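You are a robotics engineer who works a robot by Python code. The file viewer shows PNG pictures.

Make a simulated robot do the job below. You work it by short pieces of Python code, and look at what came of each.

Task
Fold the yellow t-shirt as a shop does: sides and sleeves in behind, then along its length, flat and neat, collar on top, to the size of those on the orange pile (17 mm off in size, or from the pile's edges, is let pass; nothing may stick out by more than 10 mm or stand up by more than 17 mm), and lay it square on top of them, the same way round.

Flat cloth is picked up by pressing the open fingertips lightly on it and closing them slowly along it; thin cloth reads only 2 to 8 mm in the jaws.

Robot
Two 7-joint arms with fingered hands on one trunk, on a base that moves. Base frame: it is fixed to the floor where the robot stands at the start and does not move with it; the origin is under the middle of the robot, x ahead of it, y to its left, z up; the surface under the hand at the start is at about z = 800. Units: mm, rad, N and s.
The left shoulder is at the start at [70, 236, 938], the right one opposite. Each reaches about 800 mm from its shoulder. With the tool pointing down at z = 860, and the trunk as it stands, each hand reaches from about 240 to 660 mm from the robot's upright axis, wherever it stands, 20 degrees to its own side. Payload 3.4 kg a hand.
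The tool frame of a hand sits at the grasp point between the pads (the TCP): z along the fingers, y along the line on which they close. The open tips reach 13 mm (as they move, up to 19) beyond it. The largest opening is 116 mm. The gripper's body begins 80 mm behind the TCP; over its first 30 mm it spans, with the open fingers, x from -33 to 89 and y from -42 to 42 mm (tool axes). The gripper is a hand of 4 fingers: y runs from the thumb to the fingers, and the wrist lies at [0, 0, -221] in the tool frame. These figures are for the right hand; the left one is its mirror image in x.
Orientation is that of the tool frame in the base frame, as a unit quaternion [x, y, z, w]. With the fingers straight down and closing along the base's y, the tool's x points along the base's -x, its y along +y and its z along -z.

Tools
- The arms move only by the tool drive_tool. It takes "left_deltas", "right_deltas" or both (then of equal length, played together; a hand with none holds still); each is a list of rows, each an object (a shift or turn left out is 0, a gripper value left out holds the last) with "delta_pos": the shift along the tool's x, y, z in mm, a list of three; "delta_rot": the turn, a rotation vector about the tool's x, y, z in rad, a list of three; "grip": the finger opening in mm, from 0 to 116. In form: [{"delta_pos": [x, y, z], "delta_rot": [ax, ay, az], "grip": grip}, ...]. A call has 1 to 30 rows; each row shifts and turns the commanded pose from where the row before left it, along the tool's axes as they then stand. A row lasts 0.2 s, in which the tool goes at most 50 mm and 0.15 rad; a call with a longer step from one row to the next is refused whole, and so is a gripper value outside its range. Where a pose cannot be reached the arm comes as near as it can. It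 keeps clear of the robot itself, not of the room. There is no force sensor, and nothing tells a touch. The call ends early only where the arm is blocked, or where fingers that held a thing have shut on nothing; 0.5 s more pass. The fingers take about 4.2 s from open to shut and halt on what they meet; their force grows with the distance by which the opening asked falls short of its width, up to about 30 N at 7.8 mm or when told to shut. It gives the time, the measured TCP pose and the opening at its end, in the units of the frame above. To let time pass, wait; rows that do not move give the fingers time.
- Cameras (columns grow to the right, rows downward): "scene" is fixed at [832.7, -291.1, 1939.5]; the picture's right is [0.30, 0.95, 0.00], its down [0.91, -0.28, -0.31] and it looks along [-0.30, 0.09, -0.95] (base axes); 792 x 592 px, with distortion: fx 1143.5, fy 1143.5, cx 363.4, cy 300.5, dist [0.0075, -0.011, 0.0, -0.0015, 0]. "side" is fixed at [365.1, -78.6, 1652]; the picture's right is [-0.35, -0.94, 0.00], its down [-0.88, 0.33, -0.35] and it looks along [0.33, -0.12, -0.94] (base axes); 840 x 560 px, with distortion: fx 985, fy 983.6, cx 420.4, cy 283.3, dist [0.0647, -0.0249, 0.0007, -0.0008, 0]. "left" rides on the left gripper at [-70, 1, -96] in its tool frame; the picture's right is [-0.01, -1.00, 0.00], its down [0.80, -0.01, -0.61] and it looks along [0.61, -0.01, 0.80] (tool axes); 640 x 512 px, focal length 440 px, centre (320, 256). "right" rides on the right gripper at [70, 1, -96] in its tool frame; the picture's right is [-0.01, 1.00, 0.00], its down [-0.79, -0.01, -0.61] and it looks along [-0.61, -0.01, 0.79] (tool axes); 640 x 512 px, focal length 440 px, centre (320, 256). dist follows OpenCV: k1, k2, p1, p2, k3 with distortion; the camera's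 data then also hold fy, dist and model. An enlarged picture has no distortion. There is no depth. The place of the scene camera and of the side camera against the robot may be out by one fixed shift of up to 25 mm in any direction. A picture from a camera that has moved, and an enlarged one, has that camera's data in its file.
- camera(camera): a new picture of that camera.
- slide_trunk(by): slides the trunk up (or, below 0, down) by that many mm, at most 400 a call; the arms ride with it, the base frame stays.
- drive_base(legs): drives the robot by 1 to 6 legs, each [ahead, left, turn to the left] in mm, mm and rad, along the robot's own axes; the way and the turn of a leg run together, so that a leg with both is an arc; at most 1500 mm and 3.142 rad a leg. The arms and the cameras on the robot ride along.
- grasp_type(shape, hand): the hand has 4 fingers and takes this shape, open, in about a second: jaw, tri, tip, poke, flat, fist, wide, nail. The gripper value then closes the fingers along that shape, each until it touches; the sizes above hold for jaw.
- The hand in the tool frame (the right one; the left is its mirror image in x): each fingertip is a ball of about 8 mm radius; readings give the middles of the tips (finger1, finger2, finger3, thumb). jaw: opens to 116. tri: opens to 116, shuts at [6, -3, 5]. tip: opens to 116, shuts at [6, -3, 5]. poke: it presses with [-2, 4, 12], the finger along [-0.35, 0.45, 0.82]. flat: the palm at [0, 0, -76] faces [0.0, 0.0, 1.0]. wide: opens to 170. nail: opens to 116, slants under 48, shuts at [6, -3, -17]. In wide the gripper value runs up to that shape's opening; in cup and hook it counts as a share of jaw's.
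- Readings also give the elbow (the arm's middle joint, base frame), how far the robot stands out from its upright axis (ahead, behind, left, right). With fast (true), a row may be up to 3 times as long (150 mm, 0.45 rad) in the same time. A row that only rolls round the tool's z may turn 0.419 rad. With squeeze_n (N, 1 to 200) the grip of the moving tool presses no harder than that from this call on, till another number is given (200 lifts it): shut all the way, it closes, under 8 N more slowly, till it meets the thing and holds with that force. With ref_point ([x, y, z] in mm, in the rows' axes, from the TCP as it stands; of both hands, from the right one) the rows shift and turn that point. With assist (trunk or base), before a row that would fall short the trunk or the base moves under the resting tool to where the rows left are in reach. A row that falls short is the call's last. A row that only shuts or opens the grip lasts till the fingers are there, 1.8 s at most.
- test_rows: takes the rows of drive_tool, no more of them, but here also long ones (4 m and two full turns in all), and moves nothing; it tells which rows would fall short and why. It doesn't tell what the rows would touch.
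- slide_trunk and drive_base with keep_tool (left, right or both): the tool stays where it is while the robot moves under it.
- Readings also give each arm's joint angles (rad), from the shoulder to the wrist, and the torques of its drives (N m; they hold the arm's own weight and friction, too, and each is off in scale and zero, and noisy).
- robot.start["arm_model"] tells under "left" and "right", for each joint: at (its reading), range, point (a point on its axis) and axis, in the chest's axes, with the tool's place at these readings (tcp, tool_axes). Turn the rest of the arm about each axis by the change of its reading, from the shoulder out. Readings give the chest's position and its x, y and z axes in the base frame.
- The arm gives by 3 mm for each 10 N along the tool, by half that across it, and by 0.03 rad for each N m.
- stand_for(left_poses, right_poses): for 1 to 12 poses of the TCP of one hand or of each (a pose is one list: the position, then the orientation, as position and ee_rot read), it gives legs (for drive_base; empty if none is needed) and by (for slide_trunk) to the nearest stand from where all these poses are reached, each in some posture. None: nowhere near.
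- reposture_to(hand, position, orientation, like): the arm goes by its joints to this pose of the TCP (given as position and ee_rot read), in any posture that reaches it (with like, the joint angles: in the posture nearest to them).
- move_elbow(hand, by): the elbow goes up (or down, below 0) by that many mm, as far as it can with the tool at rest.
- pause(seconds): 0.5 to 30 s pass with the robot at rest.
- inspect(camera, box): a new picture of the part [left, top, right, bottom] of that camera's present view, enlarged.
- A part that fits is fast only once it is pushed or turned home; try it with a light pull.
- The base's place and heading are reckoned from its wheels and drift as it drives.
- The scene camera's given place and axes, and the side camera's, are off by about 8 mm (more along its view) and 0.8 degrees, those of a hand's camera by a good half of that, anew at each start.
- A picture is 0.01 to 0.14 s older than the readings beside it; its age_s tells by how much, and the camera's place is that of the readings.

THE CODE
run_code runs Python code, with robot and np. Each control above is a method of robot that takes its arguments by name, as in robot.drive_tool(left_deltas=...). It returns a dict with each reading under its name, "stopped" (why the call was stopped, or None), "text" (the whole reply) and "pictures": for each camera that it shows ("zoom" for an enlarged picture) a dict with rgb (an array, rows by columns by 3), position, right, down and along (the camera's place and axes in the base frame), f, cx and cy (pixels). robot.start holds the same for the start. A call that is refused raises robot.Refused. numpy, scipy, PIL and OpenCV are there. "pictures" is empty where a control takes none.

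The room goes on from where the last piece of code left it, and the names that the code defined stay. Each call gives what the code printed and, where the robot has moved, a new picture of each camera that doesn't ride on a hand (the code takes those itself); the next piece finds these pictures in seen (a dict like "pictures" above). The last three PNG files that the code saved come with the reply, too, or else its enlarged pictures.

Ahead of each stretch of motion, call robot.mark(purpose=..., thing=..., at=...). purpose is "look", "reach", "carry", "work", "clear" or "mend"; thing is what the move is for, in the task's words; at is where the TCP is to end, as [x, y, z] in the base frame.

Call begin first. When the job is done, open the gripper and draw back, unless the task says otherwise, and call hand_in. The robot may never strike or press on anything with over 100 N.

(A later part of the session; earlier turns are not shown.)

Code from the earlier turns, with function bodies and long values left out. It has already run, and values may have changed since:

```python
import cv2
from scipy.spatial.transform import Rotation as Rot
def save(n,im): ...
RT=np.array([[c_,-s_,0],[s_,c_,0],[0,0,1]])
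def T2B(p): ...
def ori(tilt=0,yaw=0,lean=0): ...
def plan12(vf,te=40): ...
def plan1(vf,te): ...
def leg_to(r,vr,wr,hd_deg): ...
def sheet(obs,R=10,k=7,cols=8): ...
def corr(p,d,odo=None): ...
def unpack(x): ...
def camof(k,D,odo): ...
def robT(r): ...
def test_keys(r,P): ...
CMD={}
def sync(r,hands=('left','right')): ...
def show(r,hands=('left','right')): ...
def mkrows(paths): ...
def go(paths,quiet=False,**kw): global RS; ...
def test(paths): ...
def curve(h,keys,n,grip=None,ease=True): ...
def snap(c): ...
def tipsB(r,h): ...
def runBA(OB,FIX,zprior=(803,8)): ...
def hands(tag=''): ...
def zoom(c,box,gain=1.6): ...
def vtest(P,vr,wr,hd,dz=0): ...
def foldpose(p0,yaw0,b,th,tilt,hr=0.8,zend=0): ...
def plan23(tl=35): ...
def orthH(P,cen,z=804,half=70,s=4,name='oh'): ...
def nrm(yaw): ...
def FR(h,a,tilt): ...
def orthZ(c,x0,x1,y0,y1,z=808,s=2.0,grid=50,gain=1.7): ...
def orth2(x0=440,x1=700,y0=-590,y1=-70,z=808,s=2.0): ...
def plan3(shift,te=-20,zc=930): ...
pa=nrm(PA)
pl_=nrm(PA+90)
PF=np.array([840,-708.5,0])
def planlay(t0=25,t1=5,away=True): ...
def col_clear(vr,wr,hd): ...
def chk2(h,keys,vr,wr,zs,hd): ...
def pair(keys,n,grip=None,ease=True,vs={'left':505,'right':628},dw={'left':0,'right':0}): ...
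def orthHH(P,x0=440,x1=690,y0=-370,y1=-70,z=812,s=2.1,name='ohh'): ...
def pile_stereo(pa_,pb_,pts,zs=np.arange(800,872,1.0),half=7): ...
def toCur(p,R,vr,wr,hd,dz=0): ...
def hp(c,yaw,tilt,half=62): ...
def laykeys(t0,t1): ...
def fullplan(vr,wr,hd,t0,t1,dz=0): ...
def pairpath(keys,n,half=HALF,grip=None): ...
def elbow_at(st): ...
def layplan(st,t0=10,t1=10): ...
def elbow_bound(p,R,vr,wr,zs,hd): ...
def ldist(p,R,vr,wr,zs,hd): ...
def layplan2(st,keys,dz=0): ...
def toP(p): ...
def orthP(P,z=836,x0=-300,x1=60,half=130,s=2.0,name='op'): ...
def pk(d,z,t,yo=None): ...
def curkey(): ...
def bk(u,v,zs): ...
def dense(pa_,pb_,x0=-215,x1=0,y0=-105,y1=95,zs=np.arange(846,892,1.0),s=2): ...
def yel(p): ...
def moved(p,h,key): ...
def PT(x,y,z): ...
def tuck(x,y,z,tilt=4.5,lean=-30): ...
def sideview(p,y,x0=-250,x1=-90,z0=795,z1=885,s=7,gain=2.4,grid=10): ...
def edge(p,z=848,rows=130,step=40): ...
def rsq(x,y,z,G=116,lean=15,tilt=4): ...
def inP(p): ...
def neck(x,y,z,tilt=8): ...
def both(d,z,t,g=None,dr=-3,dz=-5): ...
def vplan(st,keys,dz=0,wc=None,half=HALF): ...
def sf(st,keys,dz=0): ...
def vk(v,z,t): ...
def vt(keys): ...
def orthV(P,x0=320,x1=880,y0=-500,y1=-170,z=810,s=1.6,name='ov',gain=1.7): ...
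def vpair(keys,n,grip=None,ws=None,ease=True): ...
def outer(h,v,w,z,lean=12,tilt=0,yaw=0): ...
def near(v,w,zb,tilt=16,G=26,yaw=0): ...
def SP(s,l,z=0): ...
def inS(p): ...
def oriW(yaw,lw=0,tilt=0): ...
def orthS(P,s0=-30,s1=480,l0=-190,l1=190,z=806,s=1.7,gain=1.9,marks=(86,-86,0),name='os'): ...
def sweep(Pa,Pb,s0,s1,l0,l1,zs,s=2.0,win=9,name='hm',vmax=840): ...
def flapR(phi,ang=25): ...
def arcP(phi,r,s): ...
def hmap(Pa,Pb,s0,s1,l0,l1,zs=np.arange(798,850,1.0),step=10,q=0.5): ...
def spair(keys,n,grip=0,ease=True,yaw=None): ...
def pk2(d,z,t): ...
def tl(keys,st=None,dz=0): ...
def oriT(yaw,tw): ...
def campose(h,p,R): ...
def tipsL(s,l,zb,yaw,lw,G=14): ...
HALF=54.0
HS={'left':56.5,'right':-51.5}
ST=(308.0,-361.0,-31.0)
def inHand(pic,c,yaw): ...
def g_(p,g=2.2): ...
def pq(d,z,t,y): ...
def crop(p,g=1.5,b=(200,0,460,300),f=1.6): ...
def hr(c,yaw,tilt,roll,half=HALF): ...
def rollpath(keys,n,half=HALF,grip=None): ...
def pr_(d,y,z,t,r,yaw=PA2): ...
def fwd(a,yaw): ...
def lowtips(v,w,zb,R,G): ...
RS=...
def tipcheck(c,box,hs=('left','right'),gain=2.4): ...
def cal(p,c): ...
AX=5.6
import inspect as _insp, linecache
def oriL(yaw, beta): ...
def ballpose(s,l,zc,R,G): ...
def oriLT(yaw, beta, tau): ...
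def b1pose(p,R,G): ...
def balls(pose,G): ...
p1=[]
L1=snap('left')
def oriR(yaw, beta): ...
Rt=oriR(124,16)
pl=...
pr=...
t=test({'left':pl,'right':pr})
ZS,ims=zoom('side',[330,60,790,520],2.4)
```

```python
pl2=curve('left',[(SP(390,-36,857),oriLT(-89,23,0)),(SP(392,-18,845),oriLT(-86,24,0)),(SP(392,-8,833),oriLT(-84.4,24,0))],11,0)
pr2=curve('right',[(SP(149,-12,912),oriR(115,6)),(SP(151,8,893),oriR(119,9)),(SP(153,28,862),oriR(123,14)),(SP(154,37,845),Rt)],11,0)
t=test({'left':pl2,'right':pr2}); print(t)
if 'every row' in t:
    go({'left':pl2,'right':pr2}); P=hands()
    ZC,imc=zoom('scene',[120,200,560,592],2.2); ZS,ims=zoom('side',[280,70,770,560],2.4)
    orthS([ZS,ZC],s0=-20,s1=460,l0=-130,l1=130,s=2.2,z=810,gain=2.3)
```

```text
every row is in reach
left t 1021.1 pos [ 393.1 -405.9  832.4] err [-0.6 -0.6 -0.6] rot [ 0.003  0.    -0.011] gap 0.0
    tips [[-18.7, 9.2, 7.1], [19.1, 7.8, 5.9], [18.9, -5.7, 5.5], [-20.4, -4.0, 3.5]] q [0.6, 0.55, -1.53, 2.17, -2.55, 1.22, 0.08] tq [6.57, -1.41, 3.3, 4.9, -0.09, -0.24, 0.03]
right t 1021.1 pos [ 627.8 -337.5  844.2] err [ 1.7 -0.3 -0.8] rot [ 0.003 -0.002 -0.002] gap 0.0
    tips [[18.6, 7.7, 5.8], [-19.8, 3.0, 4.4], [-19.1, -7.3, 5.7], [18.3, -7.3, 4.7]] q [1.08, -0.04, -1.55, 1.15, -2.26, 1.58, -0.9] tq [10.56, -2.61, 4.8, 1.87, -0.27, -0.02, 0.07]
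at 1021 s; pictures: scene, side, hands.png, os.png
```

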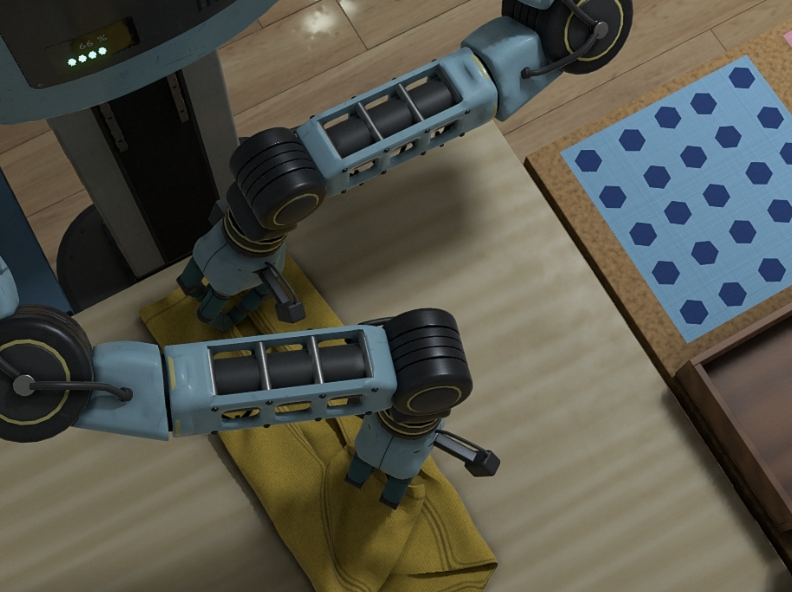

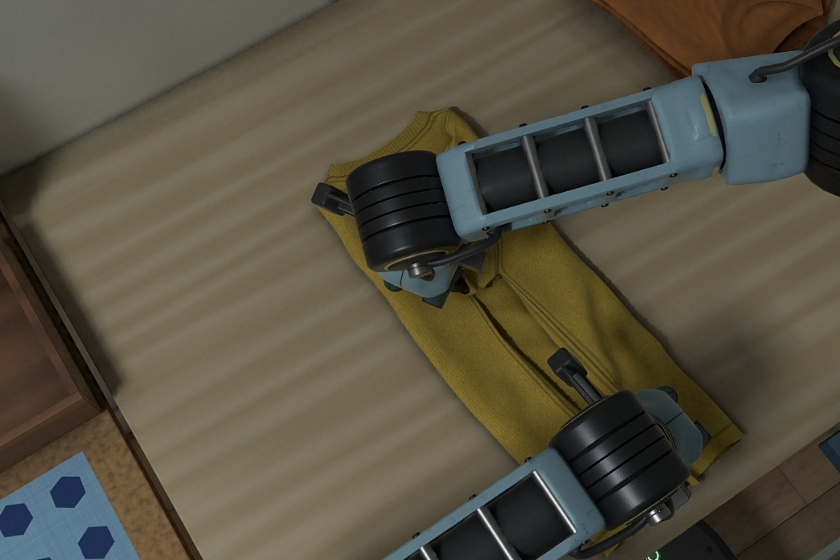

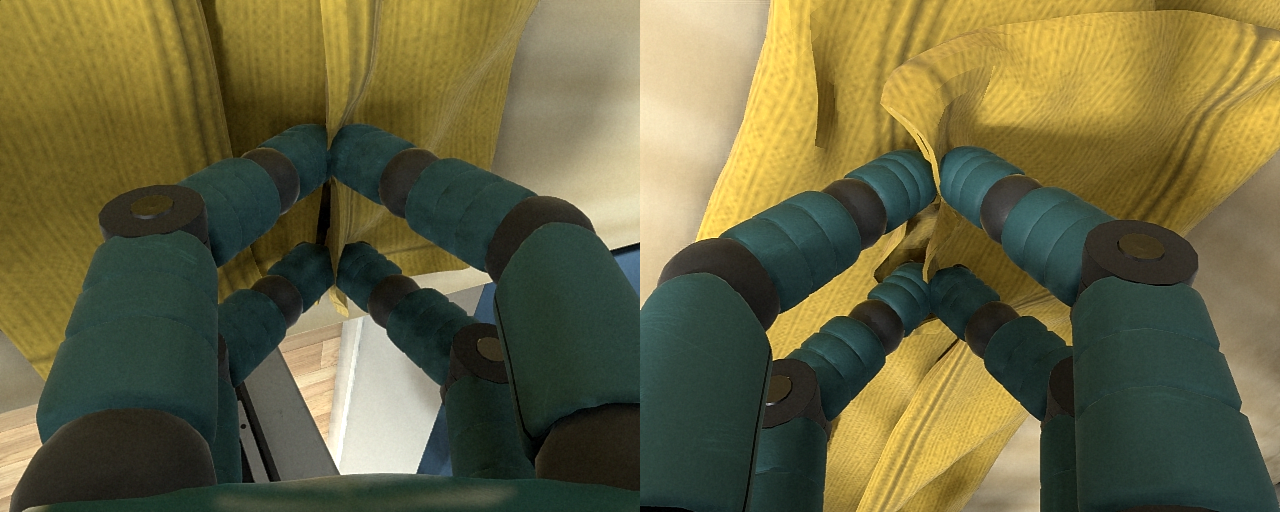

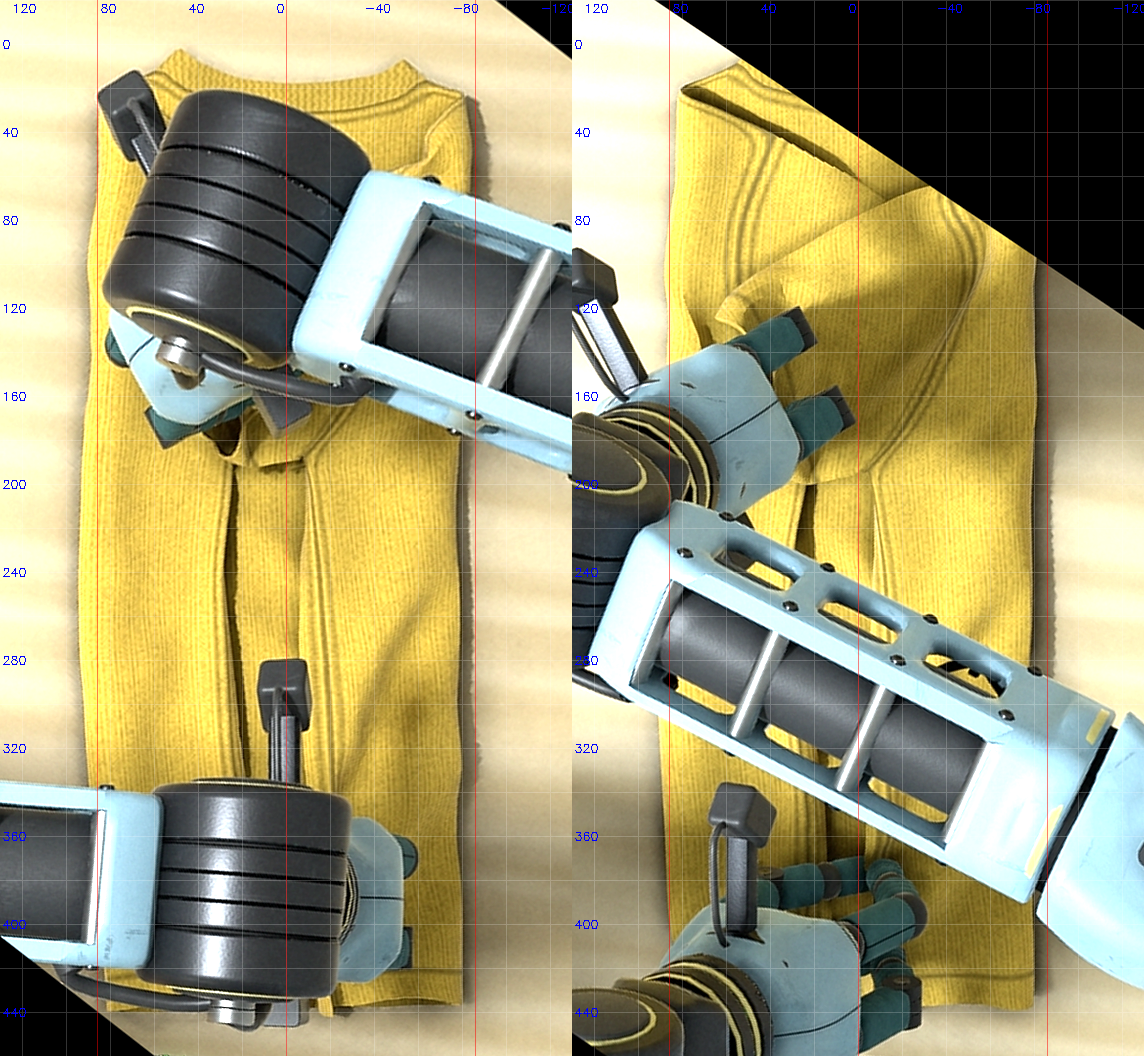

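```python
robot.mark(purpose='clear',thing='yellow t-shirt, let go of the right seam and cuff, brushing them flat',at=T2B(SP(390,24,846)).tolist())
RL0=ori(0,-84.4); RR0=ori(0,124); nY=-RR0[:,1]
pl=[(SP(391,-6,829),oriLT(-84.4,20,0),0),(SP(390,-4,825.5),oriLT(-84.4,14,0),0),(SP(390,-3,823.5),oriLT(-84.4,8,0),0)]
pl+=[(SP(390,l,z),oriLT(-84.4,b,0),g) for l,z,b,g in ((-2,823,5,14),(0,823,3,18),(3,822.5,1,20),(8,822,0,20),(14,822,0,20),(20,822,0,20),(25,822.5,0,20),(28,826,0,20),(31,835,0,20),(34,848,0,20))]
b=SP(154,40,0)
pr=[(SP(154,38,839),oriR(124,14),0),(SP(154,39,833),oriR(124,11),0),(b+[0,0,828.5],oriR(124,7),0)]
pr+=[(b+nY*d+[0,0,z],oriR(124,be),g) for d,z,be,g in ((1,827,4,14),(3,826,2,18),(6,825,1,20),(11,824.5,0,20),(17,824.5,0,20),(23,824.5,0,20),(29,825,0,20),(33,829,0,20),(35,838,0,20),(36,852,0,20))]
t=test({'left':pl,'right':pr}); print(t)
if 'every row' in t:
    go({'left':pl,'right':pr}); P=hands()
    ZC,imc=zoom('scene',[120,200,560,592],2.2); ZS,ims=zoom('side',[280,70,770,560],2.4)
    orthS([ZS,ZC],s0=-20,s1=460,l0=-130,l1=130,s=2.2,z=810,gain=2.3)
```

```text
every row is in reach
left t 1024.2 pos [ 391.1 -363.6  847.3] err [-0.4 -0.3 -0.7] rot [ 0.     0.    -0.005] gap 21.0
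    tips [[-19.1, 18.1, 5.3], [18.4, 17.3, 3.8], [18.4, -17.4, 5.1], [-18.2, -18.3, 4.5]] q [0.74, 0.37, -1.57, 2.13, -2.39, 1.71, 0.2] tq [8.04, -2.02, 4.04, 4.4, -0.04, 0.13, 0.04]
right t 1024.2 pos [ 607.5 -305.4  851.2] err [ 1.8 -1.  -0.8] rot [-0.006 -0.001 -0.003] gap 19.5
    tips [[19.1, 18.2, 5.2], [-19.0, 17.8, 4.7], [-18.8, -18.9, 4.6], [19.2, -17.7, 5.4]] q [1.03, 0.0, -1.41, 1.2, -2.14, 1.52, -0.98] tq [11.42, -3.13, 5.25, 2.23, 0.0, -0.05, 0.06]
at 1024 s; pictures: scene, side, hands.png, os.png
```

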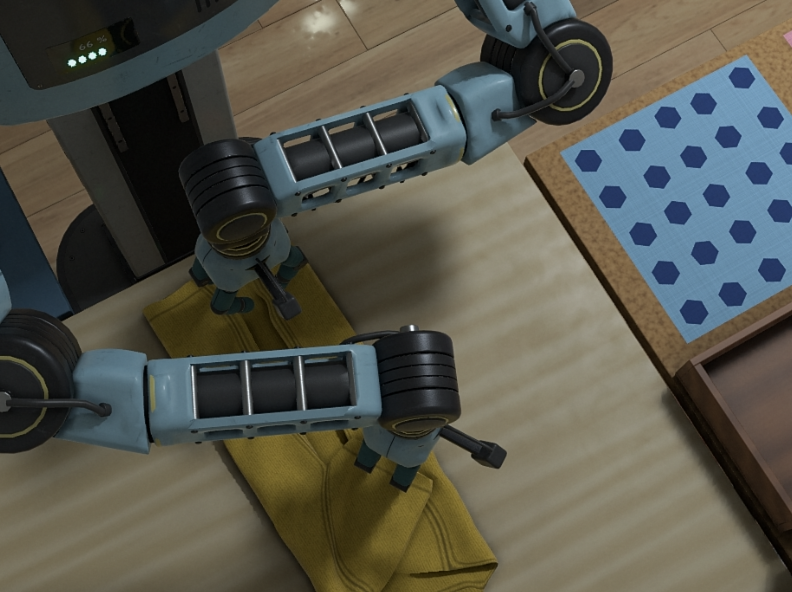

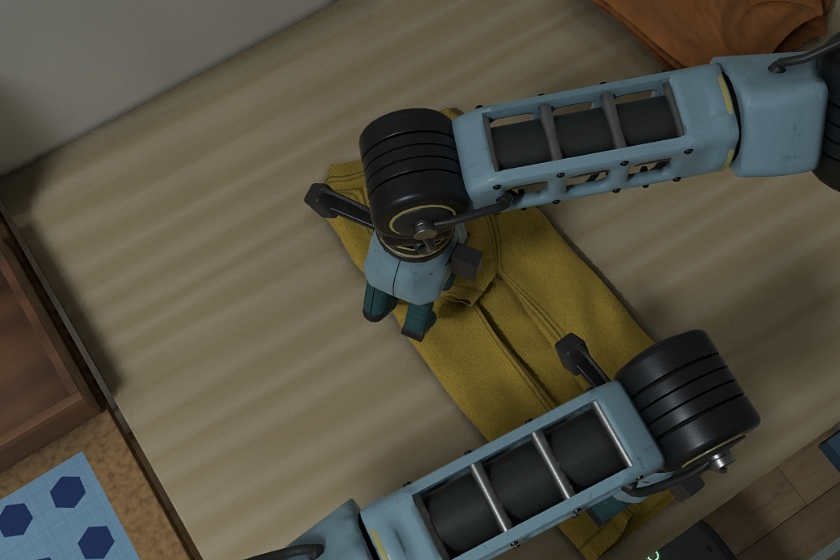

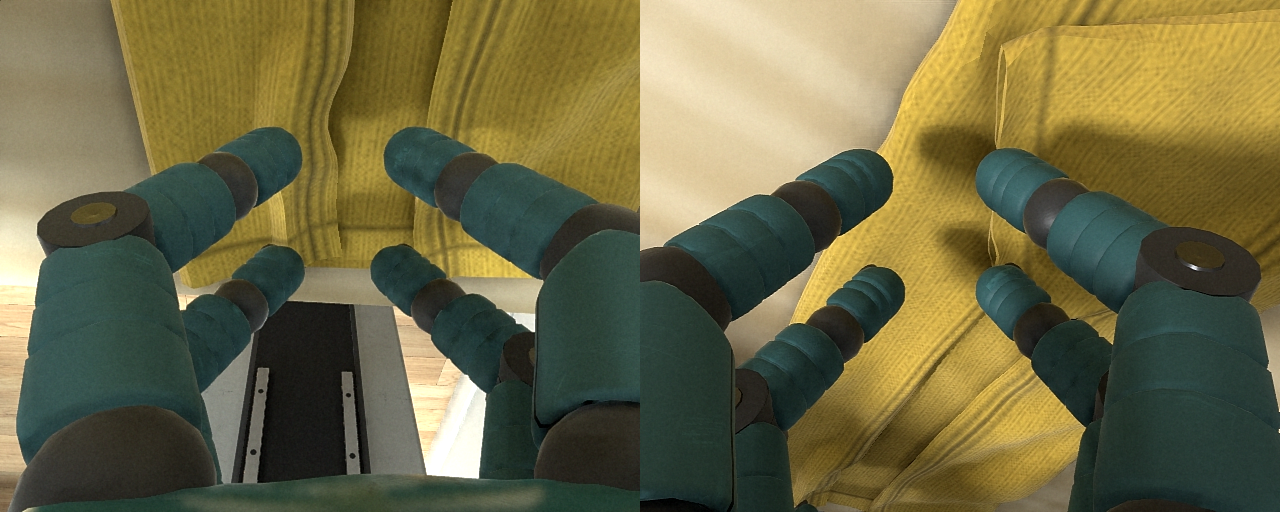

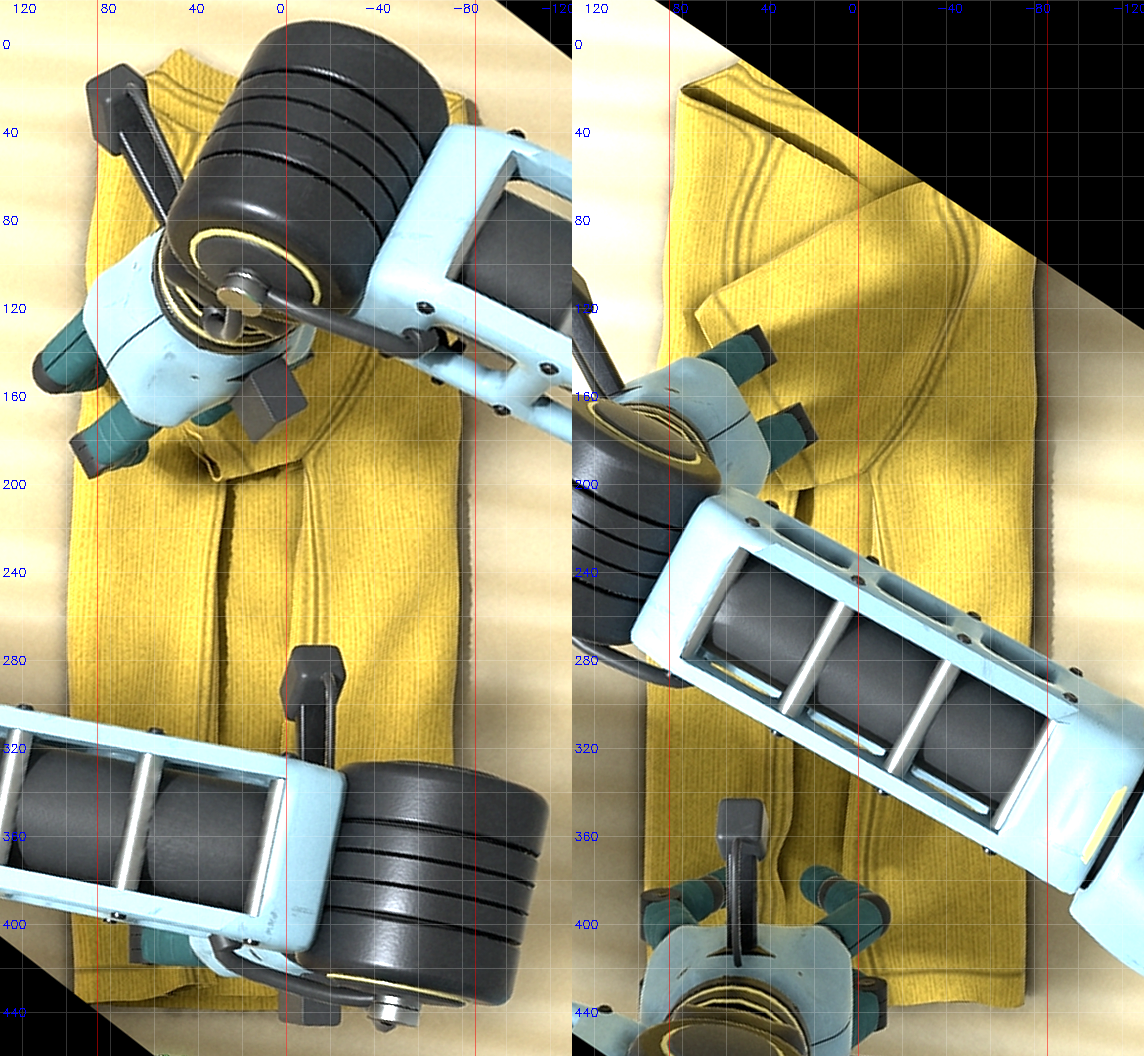

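```python
import re
ks=[k for k in linecache.cache if k.startswith('code') and k[4:].isdigit()]
ks.sort(key=lambda k:int(k[4:]))
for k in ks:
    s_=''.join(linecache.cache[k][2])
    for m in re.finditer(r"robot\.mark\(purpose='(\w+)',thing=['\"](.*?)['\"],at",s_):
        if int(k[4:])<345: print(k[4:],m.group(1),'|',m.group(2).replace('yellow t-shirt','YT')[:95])
```

```text
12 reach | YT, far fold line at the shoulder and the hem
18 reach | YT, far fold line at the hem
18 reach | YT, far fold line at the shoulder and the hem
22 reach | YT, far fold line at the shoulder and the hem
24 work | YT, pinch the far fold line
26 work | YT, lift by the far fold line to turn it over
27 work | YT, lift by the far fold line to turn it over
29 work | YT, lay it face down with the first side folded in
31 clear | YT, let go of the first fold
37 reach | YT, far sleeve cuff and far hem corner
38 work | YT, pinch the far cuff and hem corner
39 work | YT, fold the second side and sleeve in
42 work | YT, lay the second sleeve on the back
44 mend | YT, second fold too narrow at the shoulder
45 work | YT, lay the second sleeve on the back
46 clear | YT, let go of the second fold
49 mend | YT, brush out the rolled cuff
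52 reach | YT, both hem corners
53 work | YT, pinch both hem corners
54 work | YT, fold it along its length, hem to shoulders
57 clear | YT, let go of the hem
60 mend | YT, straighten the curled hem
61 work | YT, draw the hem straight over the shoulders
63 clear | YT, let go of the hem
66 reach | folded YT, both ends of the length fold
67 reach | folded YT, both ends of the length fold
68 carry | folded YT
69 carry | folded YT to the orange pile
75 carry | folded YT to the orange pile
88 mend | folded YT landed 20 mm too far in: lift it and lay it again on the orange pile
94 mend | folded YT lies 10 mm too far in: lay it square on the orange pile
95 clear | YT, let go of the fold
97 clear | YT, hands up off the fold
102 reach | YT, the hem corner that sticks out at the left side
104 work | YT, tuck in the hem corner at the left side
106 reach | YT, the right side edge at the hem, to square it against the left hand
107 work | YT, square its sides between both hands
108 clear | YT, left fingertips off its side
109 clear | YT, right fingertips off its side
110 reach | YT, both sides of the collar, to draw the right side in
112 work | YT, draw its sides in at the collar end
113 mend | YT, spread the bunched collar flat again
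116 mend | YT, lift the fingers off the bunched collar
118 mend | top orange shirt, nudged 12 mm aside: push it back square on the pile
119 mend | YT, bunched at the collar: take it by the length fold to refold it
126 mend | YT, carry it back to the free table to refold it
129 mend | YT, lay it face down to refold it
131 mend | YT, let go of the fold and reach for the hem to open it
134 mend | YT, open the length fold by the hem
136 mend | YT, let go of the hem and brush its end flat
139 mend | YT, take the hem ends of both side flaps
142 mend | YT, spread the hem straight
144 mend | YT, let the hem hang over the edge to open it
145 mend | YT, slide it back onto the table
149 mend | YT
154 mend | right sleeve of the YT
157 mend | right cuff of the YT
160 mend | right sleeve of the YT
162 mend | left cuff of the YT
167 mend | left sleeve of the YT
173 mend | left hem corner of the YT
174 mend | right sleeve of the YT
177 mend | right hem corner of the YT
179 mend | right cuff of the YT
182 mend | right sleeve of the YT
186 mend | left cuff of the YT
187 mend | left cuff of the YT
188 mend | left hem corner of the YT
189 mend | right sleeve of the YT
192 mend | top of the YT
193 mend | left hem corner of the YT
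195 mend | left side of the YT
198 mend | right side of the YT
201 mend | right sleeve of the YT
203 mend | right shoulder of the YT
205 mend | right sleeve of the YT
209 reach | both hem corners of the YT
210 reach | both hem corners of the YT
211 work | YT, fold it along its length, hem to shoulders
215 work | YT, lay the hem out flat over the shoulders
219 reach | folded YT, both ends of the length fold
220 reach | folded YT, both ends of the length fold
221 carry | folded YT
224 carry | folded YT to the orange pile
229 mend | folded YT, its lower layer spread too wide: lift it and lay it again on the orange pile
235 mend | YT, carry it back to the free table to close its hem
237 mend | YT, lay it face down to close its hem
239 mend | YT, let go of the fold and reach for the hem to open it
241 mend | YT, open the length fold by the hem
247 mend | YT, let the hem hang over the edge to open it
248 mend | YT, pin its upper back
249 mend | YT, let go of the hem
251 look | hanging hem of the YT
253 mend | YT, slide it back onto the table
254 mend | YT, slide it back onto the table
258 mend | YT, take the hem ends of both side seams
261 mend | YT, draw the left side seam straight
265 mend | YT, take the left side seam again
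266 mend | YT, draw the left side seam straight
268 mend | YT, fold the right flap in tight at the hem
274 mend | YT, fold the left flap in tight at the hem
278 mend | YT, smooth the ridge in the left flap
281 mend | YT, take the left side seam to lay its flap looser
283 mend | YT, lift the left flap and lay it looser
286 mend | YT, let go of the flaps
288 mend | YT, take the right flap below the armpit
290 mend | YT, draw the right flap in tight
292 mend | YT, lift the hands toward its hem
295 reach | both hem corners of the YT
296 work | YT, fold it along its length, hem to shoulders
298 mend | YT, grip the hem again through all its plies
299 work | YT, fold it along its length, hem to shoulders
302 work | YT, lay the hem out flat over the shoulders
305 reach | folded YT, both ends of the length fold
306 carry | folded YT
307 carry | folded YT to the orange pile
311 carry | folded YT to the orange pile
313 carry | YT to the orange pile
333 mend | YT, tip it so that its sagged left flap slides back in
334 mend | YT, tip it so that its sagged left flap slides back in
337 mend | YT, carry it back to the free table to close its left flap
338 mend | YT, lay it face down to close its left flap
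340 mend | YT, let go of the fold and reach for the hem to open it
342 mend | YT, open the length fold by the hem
at 1024 s; pictures: none, as the robot has not moved
```

```python
def src(nm):
    f=globals()[nm]; fn=f.__code__.co_filename; ln=f.__code__.co_firstlineno
    L=linecache.cache[fn][2]; out=[L[ln-1]]
    for l in L[ln:]:
        if l.startswith((' ','\t')): out.append(l)
        else: break
    return '# '+fn+'\n'+''.join(out)
for nm in ['hp','pairpath','curkey','pk','pk2','pq','toCur','robT','leg_to','col_clear','elbow_at','oriW','spair','rollpath','toP','orthP','test','near','fwd']:
    try: print(src(nm))
    except Exception as e: print(nm,'ERR',e)
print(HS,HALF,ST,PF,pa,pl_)
am=robot.start['arm_model']['left']; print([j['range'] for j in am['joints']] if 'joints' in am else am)
```

```text
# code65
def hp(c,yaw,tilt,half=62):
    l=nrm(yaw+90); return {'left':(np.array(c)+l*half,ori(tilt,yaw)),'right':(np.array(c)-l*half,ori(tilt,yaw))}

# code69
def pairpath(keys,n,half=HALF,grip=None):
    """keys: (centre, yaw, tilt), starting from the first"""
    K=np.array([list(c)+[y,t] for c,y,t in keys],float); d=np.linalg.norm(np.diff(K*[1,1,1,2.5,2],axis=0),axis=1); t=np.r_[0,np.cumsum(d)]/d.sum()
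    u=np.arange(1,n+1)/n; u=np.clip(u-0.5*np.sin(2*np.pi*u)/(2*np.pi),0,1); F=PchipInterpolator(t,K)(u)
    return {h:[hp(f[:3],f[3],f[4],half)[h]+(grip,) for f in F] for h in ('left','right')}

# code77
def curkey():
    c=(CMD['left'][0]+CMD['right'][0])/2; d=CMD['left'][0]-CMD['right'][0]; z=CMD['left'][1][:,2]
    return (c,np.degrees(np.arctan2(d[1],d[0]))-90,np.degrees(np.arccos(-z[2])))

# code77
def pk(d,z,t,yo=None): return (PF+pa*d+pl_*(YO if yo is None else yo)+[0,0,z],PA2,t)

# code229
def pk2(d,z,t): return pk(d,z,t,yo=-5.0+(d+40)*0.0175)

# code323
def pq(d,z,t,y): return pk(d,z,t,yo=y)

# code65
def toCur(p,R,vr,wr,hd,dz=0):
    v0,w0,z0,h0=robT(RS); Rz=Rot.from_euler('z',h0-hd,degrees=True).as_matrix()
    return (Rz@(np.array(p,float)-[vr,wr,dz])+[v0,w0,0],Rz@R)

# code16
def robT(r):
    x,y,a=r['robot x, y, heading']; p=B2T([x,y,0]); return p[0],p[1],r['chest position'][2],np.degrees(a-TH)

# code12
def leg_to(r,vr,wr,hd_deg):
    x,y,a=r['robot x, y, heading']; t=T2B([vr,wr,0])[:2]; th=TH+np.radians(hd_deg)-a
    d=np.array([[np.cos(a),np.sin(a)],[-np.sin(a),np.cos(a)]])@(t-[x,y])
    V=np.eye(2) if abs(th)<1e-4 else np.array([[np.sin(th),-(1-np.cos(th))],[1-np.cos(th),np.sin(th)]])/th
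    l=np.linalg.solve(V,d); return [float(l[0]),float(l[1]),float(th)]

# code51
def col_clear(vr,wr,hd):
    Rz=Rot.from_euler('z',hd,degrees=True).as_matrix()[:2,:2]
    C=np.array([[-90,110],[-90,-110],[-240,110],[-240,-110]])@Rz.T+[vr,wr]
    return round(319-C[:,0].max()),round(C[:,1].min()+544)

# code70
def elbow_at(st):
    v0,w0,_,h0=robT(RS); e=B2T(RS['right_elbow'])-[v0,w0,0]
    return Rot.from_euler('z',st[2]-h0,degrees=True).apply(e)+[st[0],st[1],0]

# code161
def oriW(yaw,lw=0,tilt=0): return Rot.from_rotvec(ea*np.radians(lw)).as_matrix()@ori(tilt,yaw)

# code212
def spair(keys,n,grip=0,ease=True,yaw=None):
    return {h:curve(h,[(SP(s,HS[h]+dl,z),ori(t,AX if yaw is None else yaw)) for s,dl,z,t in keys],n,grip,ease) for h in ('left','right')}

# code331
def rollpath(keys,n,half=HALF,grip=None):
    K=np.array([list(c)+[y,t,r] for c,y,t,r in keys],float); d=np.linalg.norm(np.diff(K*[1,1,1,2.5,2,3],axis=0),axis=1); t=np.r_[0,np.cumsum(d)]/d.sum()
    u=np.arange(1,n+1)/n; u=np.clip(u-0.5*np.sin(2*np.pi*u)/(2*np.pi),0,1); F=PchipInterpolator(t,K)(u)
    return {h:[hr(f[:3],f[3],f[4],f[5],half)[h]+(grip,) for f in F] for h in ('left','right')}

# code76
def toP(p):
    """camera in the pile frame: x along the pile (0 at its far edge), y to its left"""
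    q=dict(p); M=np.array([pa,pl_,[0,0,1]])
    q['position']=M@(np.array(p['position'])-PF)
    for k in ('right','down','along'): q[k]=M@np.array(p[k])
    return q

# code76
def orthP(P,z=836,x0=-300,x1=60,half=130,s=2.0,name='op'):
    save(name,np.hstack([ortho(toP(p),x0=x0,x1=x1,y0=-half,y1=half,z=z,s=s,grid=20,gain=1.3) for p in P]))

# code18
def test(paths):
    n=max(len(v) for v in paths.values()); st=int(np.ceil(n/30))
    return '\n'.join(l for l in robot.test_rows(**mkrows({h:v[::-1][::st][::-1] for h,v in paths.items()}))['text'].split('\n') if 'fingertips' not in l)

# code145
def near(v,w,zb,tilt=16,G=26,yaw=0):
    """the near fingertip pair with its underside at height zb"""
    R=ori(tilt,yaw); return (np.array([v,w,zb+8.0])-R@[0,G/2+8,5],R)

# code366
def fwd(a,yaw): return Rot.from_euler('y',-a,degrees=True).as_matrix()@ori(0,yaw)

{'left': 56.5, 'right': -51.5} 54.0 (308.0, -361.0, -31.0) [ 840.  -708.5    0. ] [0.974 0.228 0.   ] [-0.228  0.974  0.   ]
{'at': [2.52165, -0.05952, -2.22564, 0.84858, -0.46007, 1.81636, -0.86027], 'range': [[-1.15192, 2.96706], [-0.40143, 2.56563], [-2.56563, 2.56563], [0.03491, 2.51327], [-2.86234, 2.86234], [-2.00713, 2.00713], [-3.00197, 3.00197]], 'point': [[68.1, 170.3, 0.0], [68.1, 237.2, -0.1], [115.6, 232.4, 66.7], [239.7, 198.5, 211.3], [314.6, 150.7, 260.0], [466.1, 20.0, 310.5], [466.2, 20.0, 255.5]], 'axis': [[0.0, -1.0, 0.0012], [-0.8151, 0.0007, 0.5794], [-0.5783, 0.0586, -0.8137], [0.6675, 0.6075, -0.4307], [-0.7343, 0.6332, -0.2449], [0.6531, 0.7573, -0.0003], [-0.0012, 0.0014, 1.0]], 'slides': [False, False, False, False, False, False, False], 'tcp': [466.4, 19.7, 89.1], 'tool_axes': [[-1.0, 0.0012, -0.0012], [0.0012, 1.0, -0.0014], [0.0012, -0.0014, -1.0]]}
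at 1024 s; pictures: none, as the robot has not moved
```

```python
HQ=57.0
keys=[pk2(-250,1075,10),pk2(-140,1068,24),pk2(-45,1055,35),pk2(-35,1025,38),pk2(-90,990,42),pk2(-150,930,45),pk2(-182,880,45),pk2(-190,856,45),pk2(-245,856,45)]
def testQ(keys,st=ST,dz=0):
    P={h:[toCur(*hp(*k,HQ)[h],*st,dz) for k in keys] for h in ('left','right')}
    pre={'left':[(CMD['left'][0]+[80,0,120],ori(0,-30))],'right':[(CMD['right'][0]+[-50,-120,120],ori(0,60))]}
    return test({h:[p+(0,) for p in pre[h]+P[h]] for h in P})
print(testQ(keys)[:900])
print(robT(RS),col_clear(*ST),RS['stands out'])
r=robot.stand_for(left_poses=[list(T2B(hp(*k,HQ)['left'][0]))+list(Rot.from_matrix(RT@hp(*k,HQ)['left'][1]).as_quat()) for k in keys],right_poses=[list(T2B(hp(*k,HQ)['right'][0]))+list(Rot.from_matrix(RT@hp(*k,HQ)['right'][1]).as_quat()) for k in keys])
print(r['text'][:500])
```

```text
left hand would fall short: row 7, 8, 9, 10 (row 7: the arm would meet the robot's body; short by 54.0 mm and 0.035 rad; no clear posture reaches the last pose from here; it does with the base 0.0 mm ahead and -100.0 to the left and the trunk moved by -300.0; with assist the robot looks for a place from which the rows are in reach)
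(np.float64(153.65867412723284), np.float64(-373.5076195547567), 1243.4, np.float64(1.3363955241135907)) (31, 135) [540.0, 260.0, 360.0, 290.0]
legs: None
by: None
at 1024 s; pictures: scene, side
```

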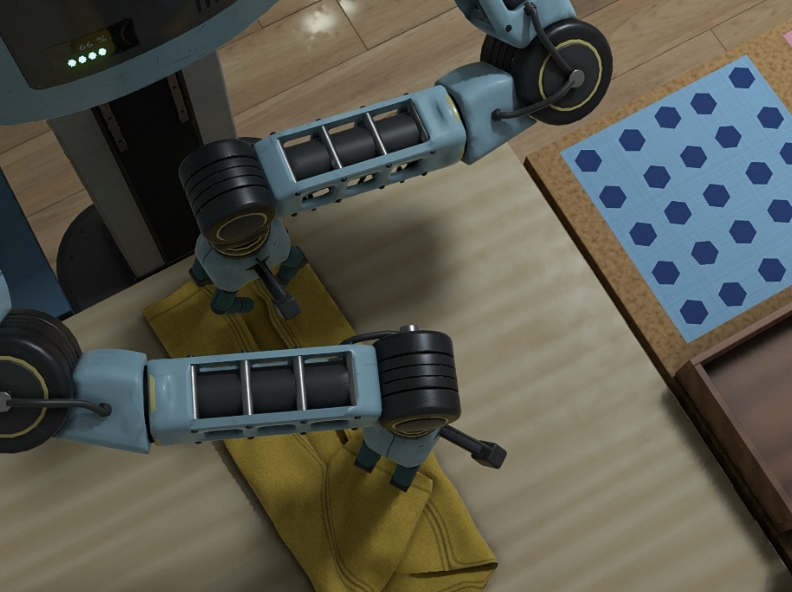

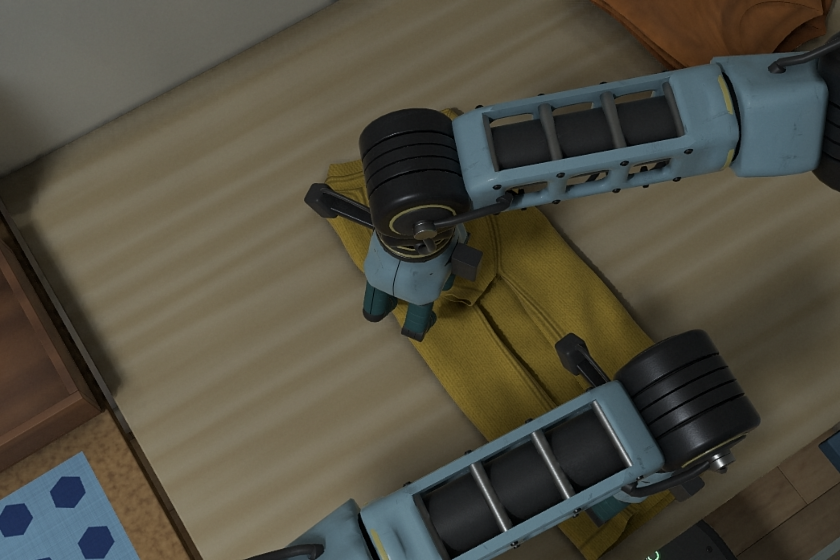

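```python
def keysQ(t0,t1,xe=-190):
    off=-8-0.7*t0
    return [pk2(-230,1070,t0*0.6),pk2(off-10,1055,t0),pk2(off,1025,t0),pk2(-95,985,(2*t0+t1)/3),pk2(-152,925,(t0+2*t1)/3),pk2(xe,856,t1),pk2(xe-50,860,t1)]
def testQ(keys,st=ST,dz=0):
    v0,w0,_,h0=robT(RS)
    P={h:[toCur(*hp(*k,HQ)[h],*st,dz) for k in keys] for h in ('left','right')}
    pre=hp([v0+380,w0-20,900],0,5,HQ); pre2=hp([v0+400,w0-40,1050-dz],10,8,HQ)
    t=test({h:[p+(0,) for p in [pre[h],pre2[h]]+P[h]] for h in P})
    if 'every row' in t: return 'OK'
    return ' | '.join(re.sub(r'; (no clear|another|the last|it does|with assist).*','',l).replace(' hand would fall short','') for l in t.split('\n'))
for hd in (-31,-38,-45,-52):
    vmax=300+col_clear(300,-370,hd)[0]-22
    for t0,t1 in ((35,20),(40,32),(45,45)):
        print(hd,vmax,t0,t1,testQ(keysQ(t0,t1),(vmax,-378,hd))[:230])
```

```text
-31 317 35 20 left: row 9 (row 9: the arm would meet the robot's body; short by 50.0 mm and 0.0 rad
-31 317 40 32 left: row 3, 8, 9 (row 3: joint 2 at its end (1 is at the shoulder); short by 5.0 mm and 0.017 rad
-31 317 45 45 left: row 3, 7, 8, 9 (row 3: joint 2 at its end (1 is at the shoulder); short by 10.0 mm and 0.052 rad
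-38 300 35 20 OK
-38 300 40 32 left: row 9 (row 9: the arm would meet the robot's body; short by 17.0 mm and 0.0 rad
-38 300 45 45 left: row 8, 9 (row 8: the arm would meet the robot's body; short by 30.0 mm and 0.0 rad
-45 283 35 20 OK
-45 283 40 32 OK
-45 283 45 45 OK
-52 266 35 20 right: row 4, 5, 6 (row 4: joint 2 at its end (1 is at the shoulder); short by 51.0 mm and 0.07 rad
-52 266 40 32 right: row 4, 5, 6 (row 4: joint 2 at its end (1 is at the shoulder); short by 28.0 mm and 0.035 rad
-52 266 45 45 right: row 4, 5 (row 4: joint 2 at its end (1 is at the shoulder); short by 6.0 mm and 0.017 rad
at 1024 s; pictures: scene, side
```

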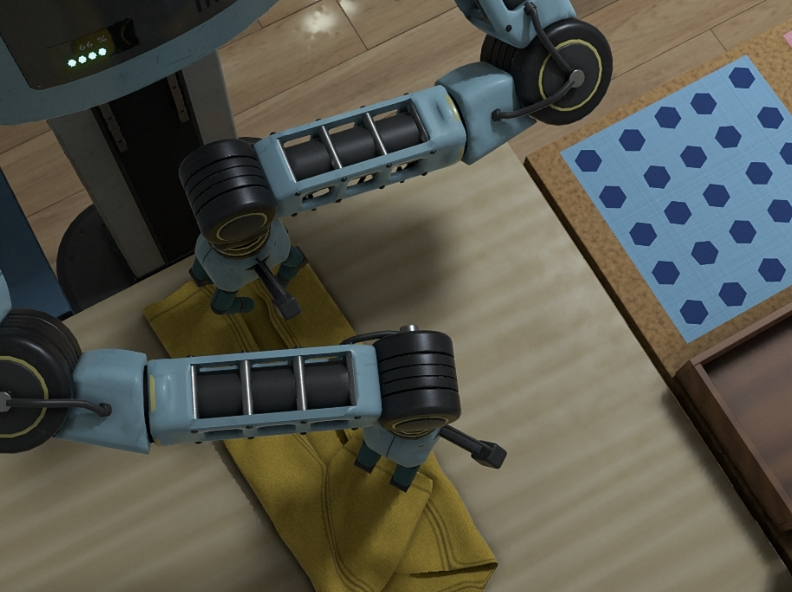

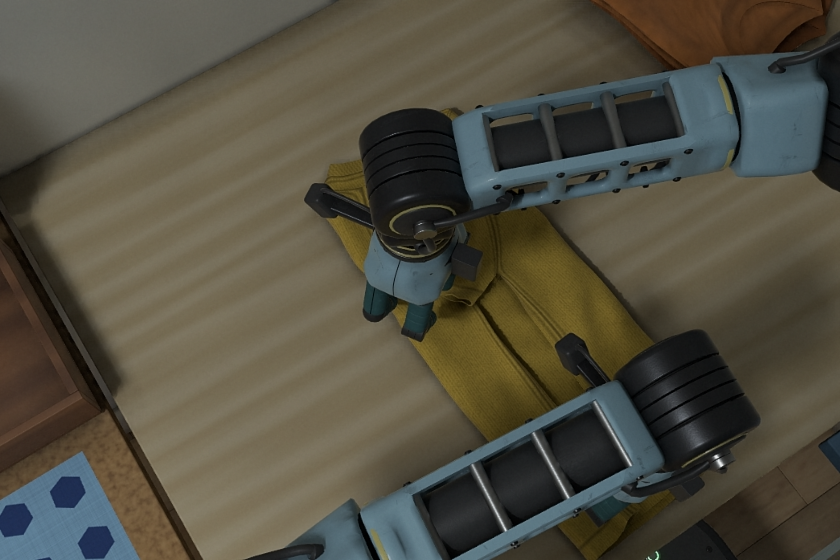

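```python
R4=ori(4,AX)
robot.mark(purpose='reach',thing='both hem corners of the yellow t-shirt',at=T2B(SP(423,67,815)).tolist())
pl=curve('left',[(SP(400,62,858),ori(1,-55)),(SP(415,70,856),ori(3,-15)),(SP(419,68,848),R4)],16,32)
pr=curve('right',[(SP(195,45,876),ori(0,108)),(SP(290,-50,880),ori(1,55)),(SP(395,-54,864),ori(3,14)),(SP(419,-46,848),R4)],16,32)
t=test({'left':pl,'right':pr}); print(t)
if 'every row' in t:
    go({'left':pl,'right':pr}); P=hands()
    ZC,imc=zoom('scene',[120,200,560,592],2.2); ZS,ims=zoom('side',[280,70,770,560],2.4)
    orthS([ZS,ZC],s0=-20,s1=400,l0=-130,l1=130,s=2.4,z=810,gain=2.3)
    orthS([P['left'],P['right']],s0=340,s1=480,l0=-110,l1=120,s=3,z=806,gain=1.8,name='os2')
```

```text
every row is in reach
Traceback (most recent call last):
  File "code424", line 7, in <module>
    go({'left':pl,'right':pr}); P=hands()
    ~~^^^^^^^^^^^^^^^^^^^^^^^^
  File "code18", line 21, in go
    RS=robot.drive_tool(**mkrows(part),**kw)
Refused: row 6 steps farther than a row can; nothing moved
at 1024 s; pictures: scene, side
```

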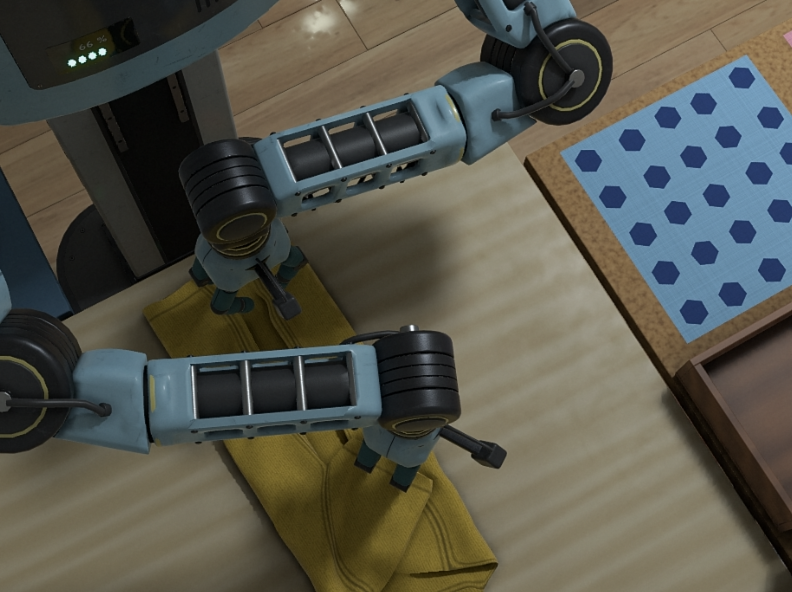

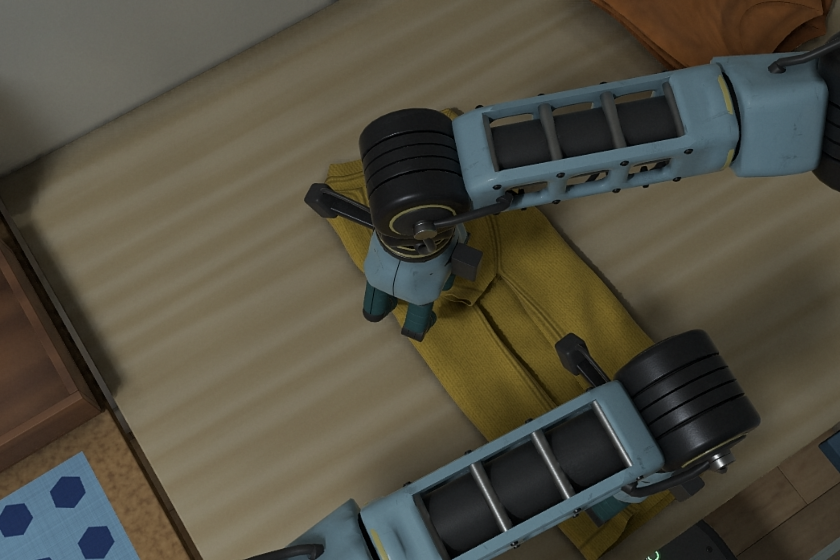

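```python
pl=curve('left',[(SP(400,62,858),ori(1,-55)),(SP(415,70,856),ori(3,-15)),(SP(419,68,848),R4)],23,32)
pr=curve('right',[(SP(195,45,876),ori(0,108)),(SP(290,-50,880),ori(1,55)),(SP(395,-54,864),ori(3,14)),(SP(419,-46,848),R4)],23,32)
go({'left':pl,'right':pr}); P=hands()
ZC,imc=zoom('scene',[120,200,560,592],2.2); ZS,ims=zoom('side',[280,70,770,560],2.4)
orthS([ZS,ZC],s0=-20,s1=400,l0=-130,l1=130,s=2.4,z=810,gain=2.3)
orthS([P['left'],P['right']],s0=340,s1=480,l0=-110,l1=120,s=3,z=806,gain=1.8,name='os2')
```

```text
left t 1030.1 pos [ 359.  -332.9  847.6] err [-0.3 -0.7 -0.4] rot [ 0.001  0.004 -0.004] gap 32.6
    tips [[-18.7, 23.5, 4.6], [19.2, 24.1, 3.5], [19.2, -24.2, 4.7], [-18.6, -23.8, 4.7]] q [0.79, 0.46, -1.73, 2.29, -2.49, 1.7, 1.91] tq [6.61, -1.03, 3.6, 4.52, -0.14, 0.07, 0.02]
right t 1030.1 pos [ 372.6 -445.2  846.9] err [ 2.1  0.5 -1.1] rot [-0.001  0.003 -0.001] gap 31.0
    tips [[18.8, 24.0, 4.4], [-19.4, 24.1, 5.3], [-19.1, -24.0, 5.1], [18.8, -23.4, 5.0]] q [0.56, 0.66, -1.51, 2.38, -2.61, 1.72, 1.53] tq [4.37, -0.33, 2.92, 3.61, -0.23, -0.15, 0.02]
at 1030 s; pictures: scene, side, hands.png, os.png, os2.png
```

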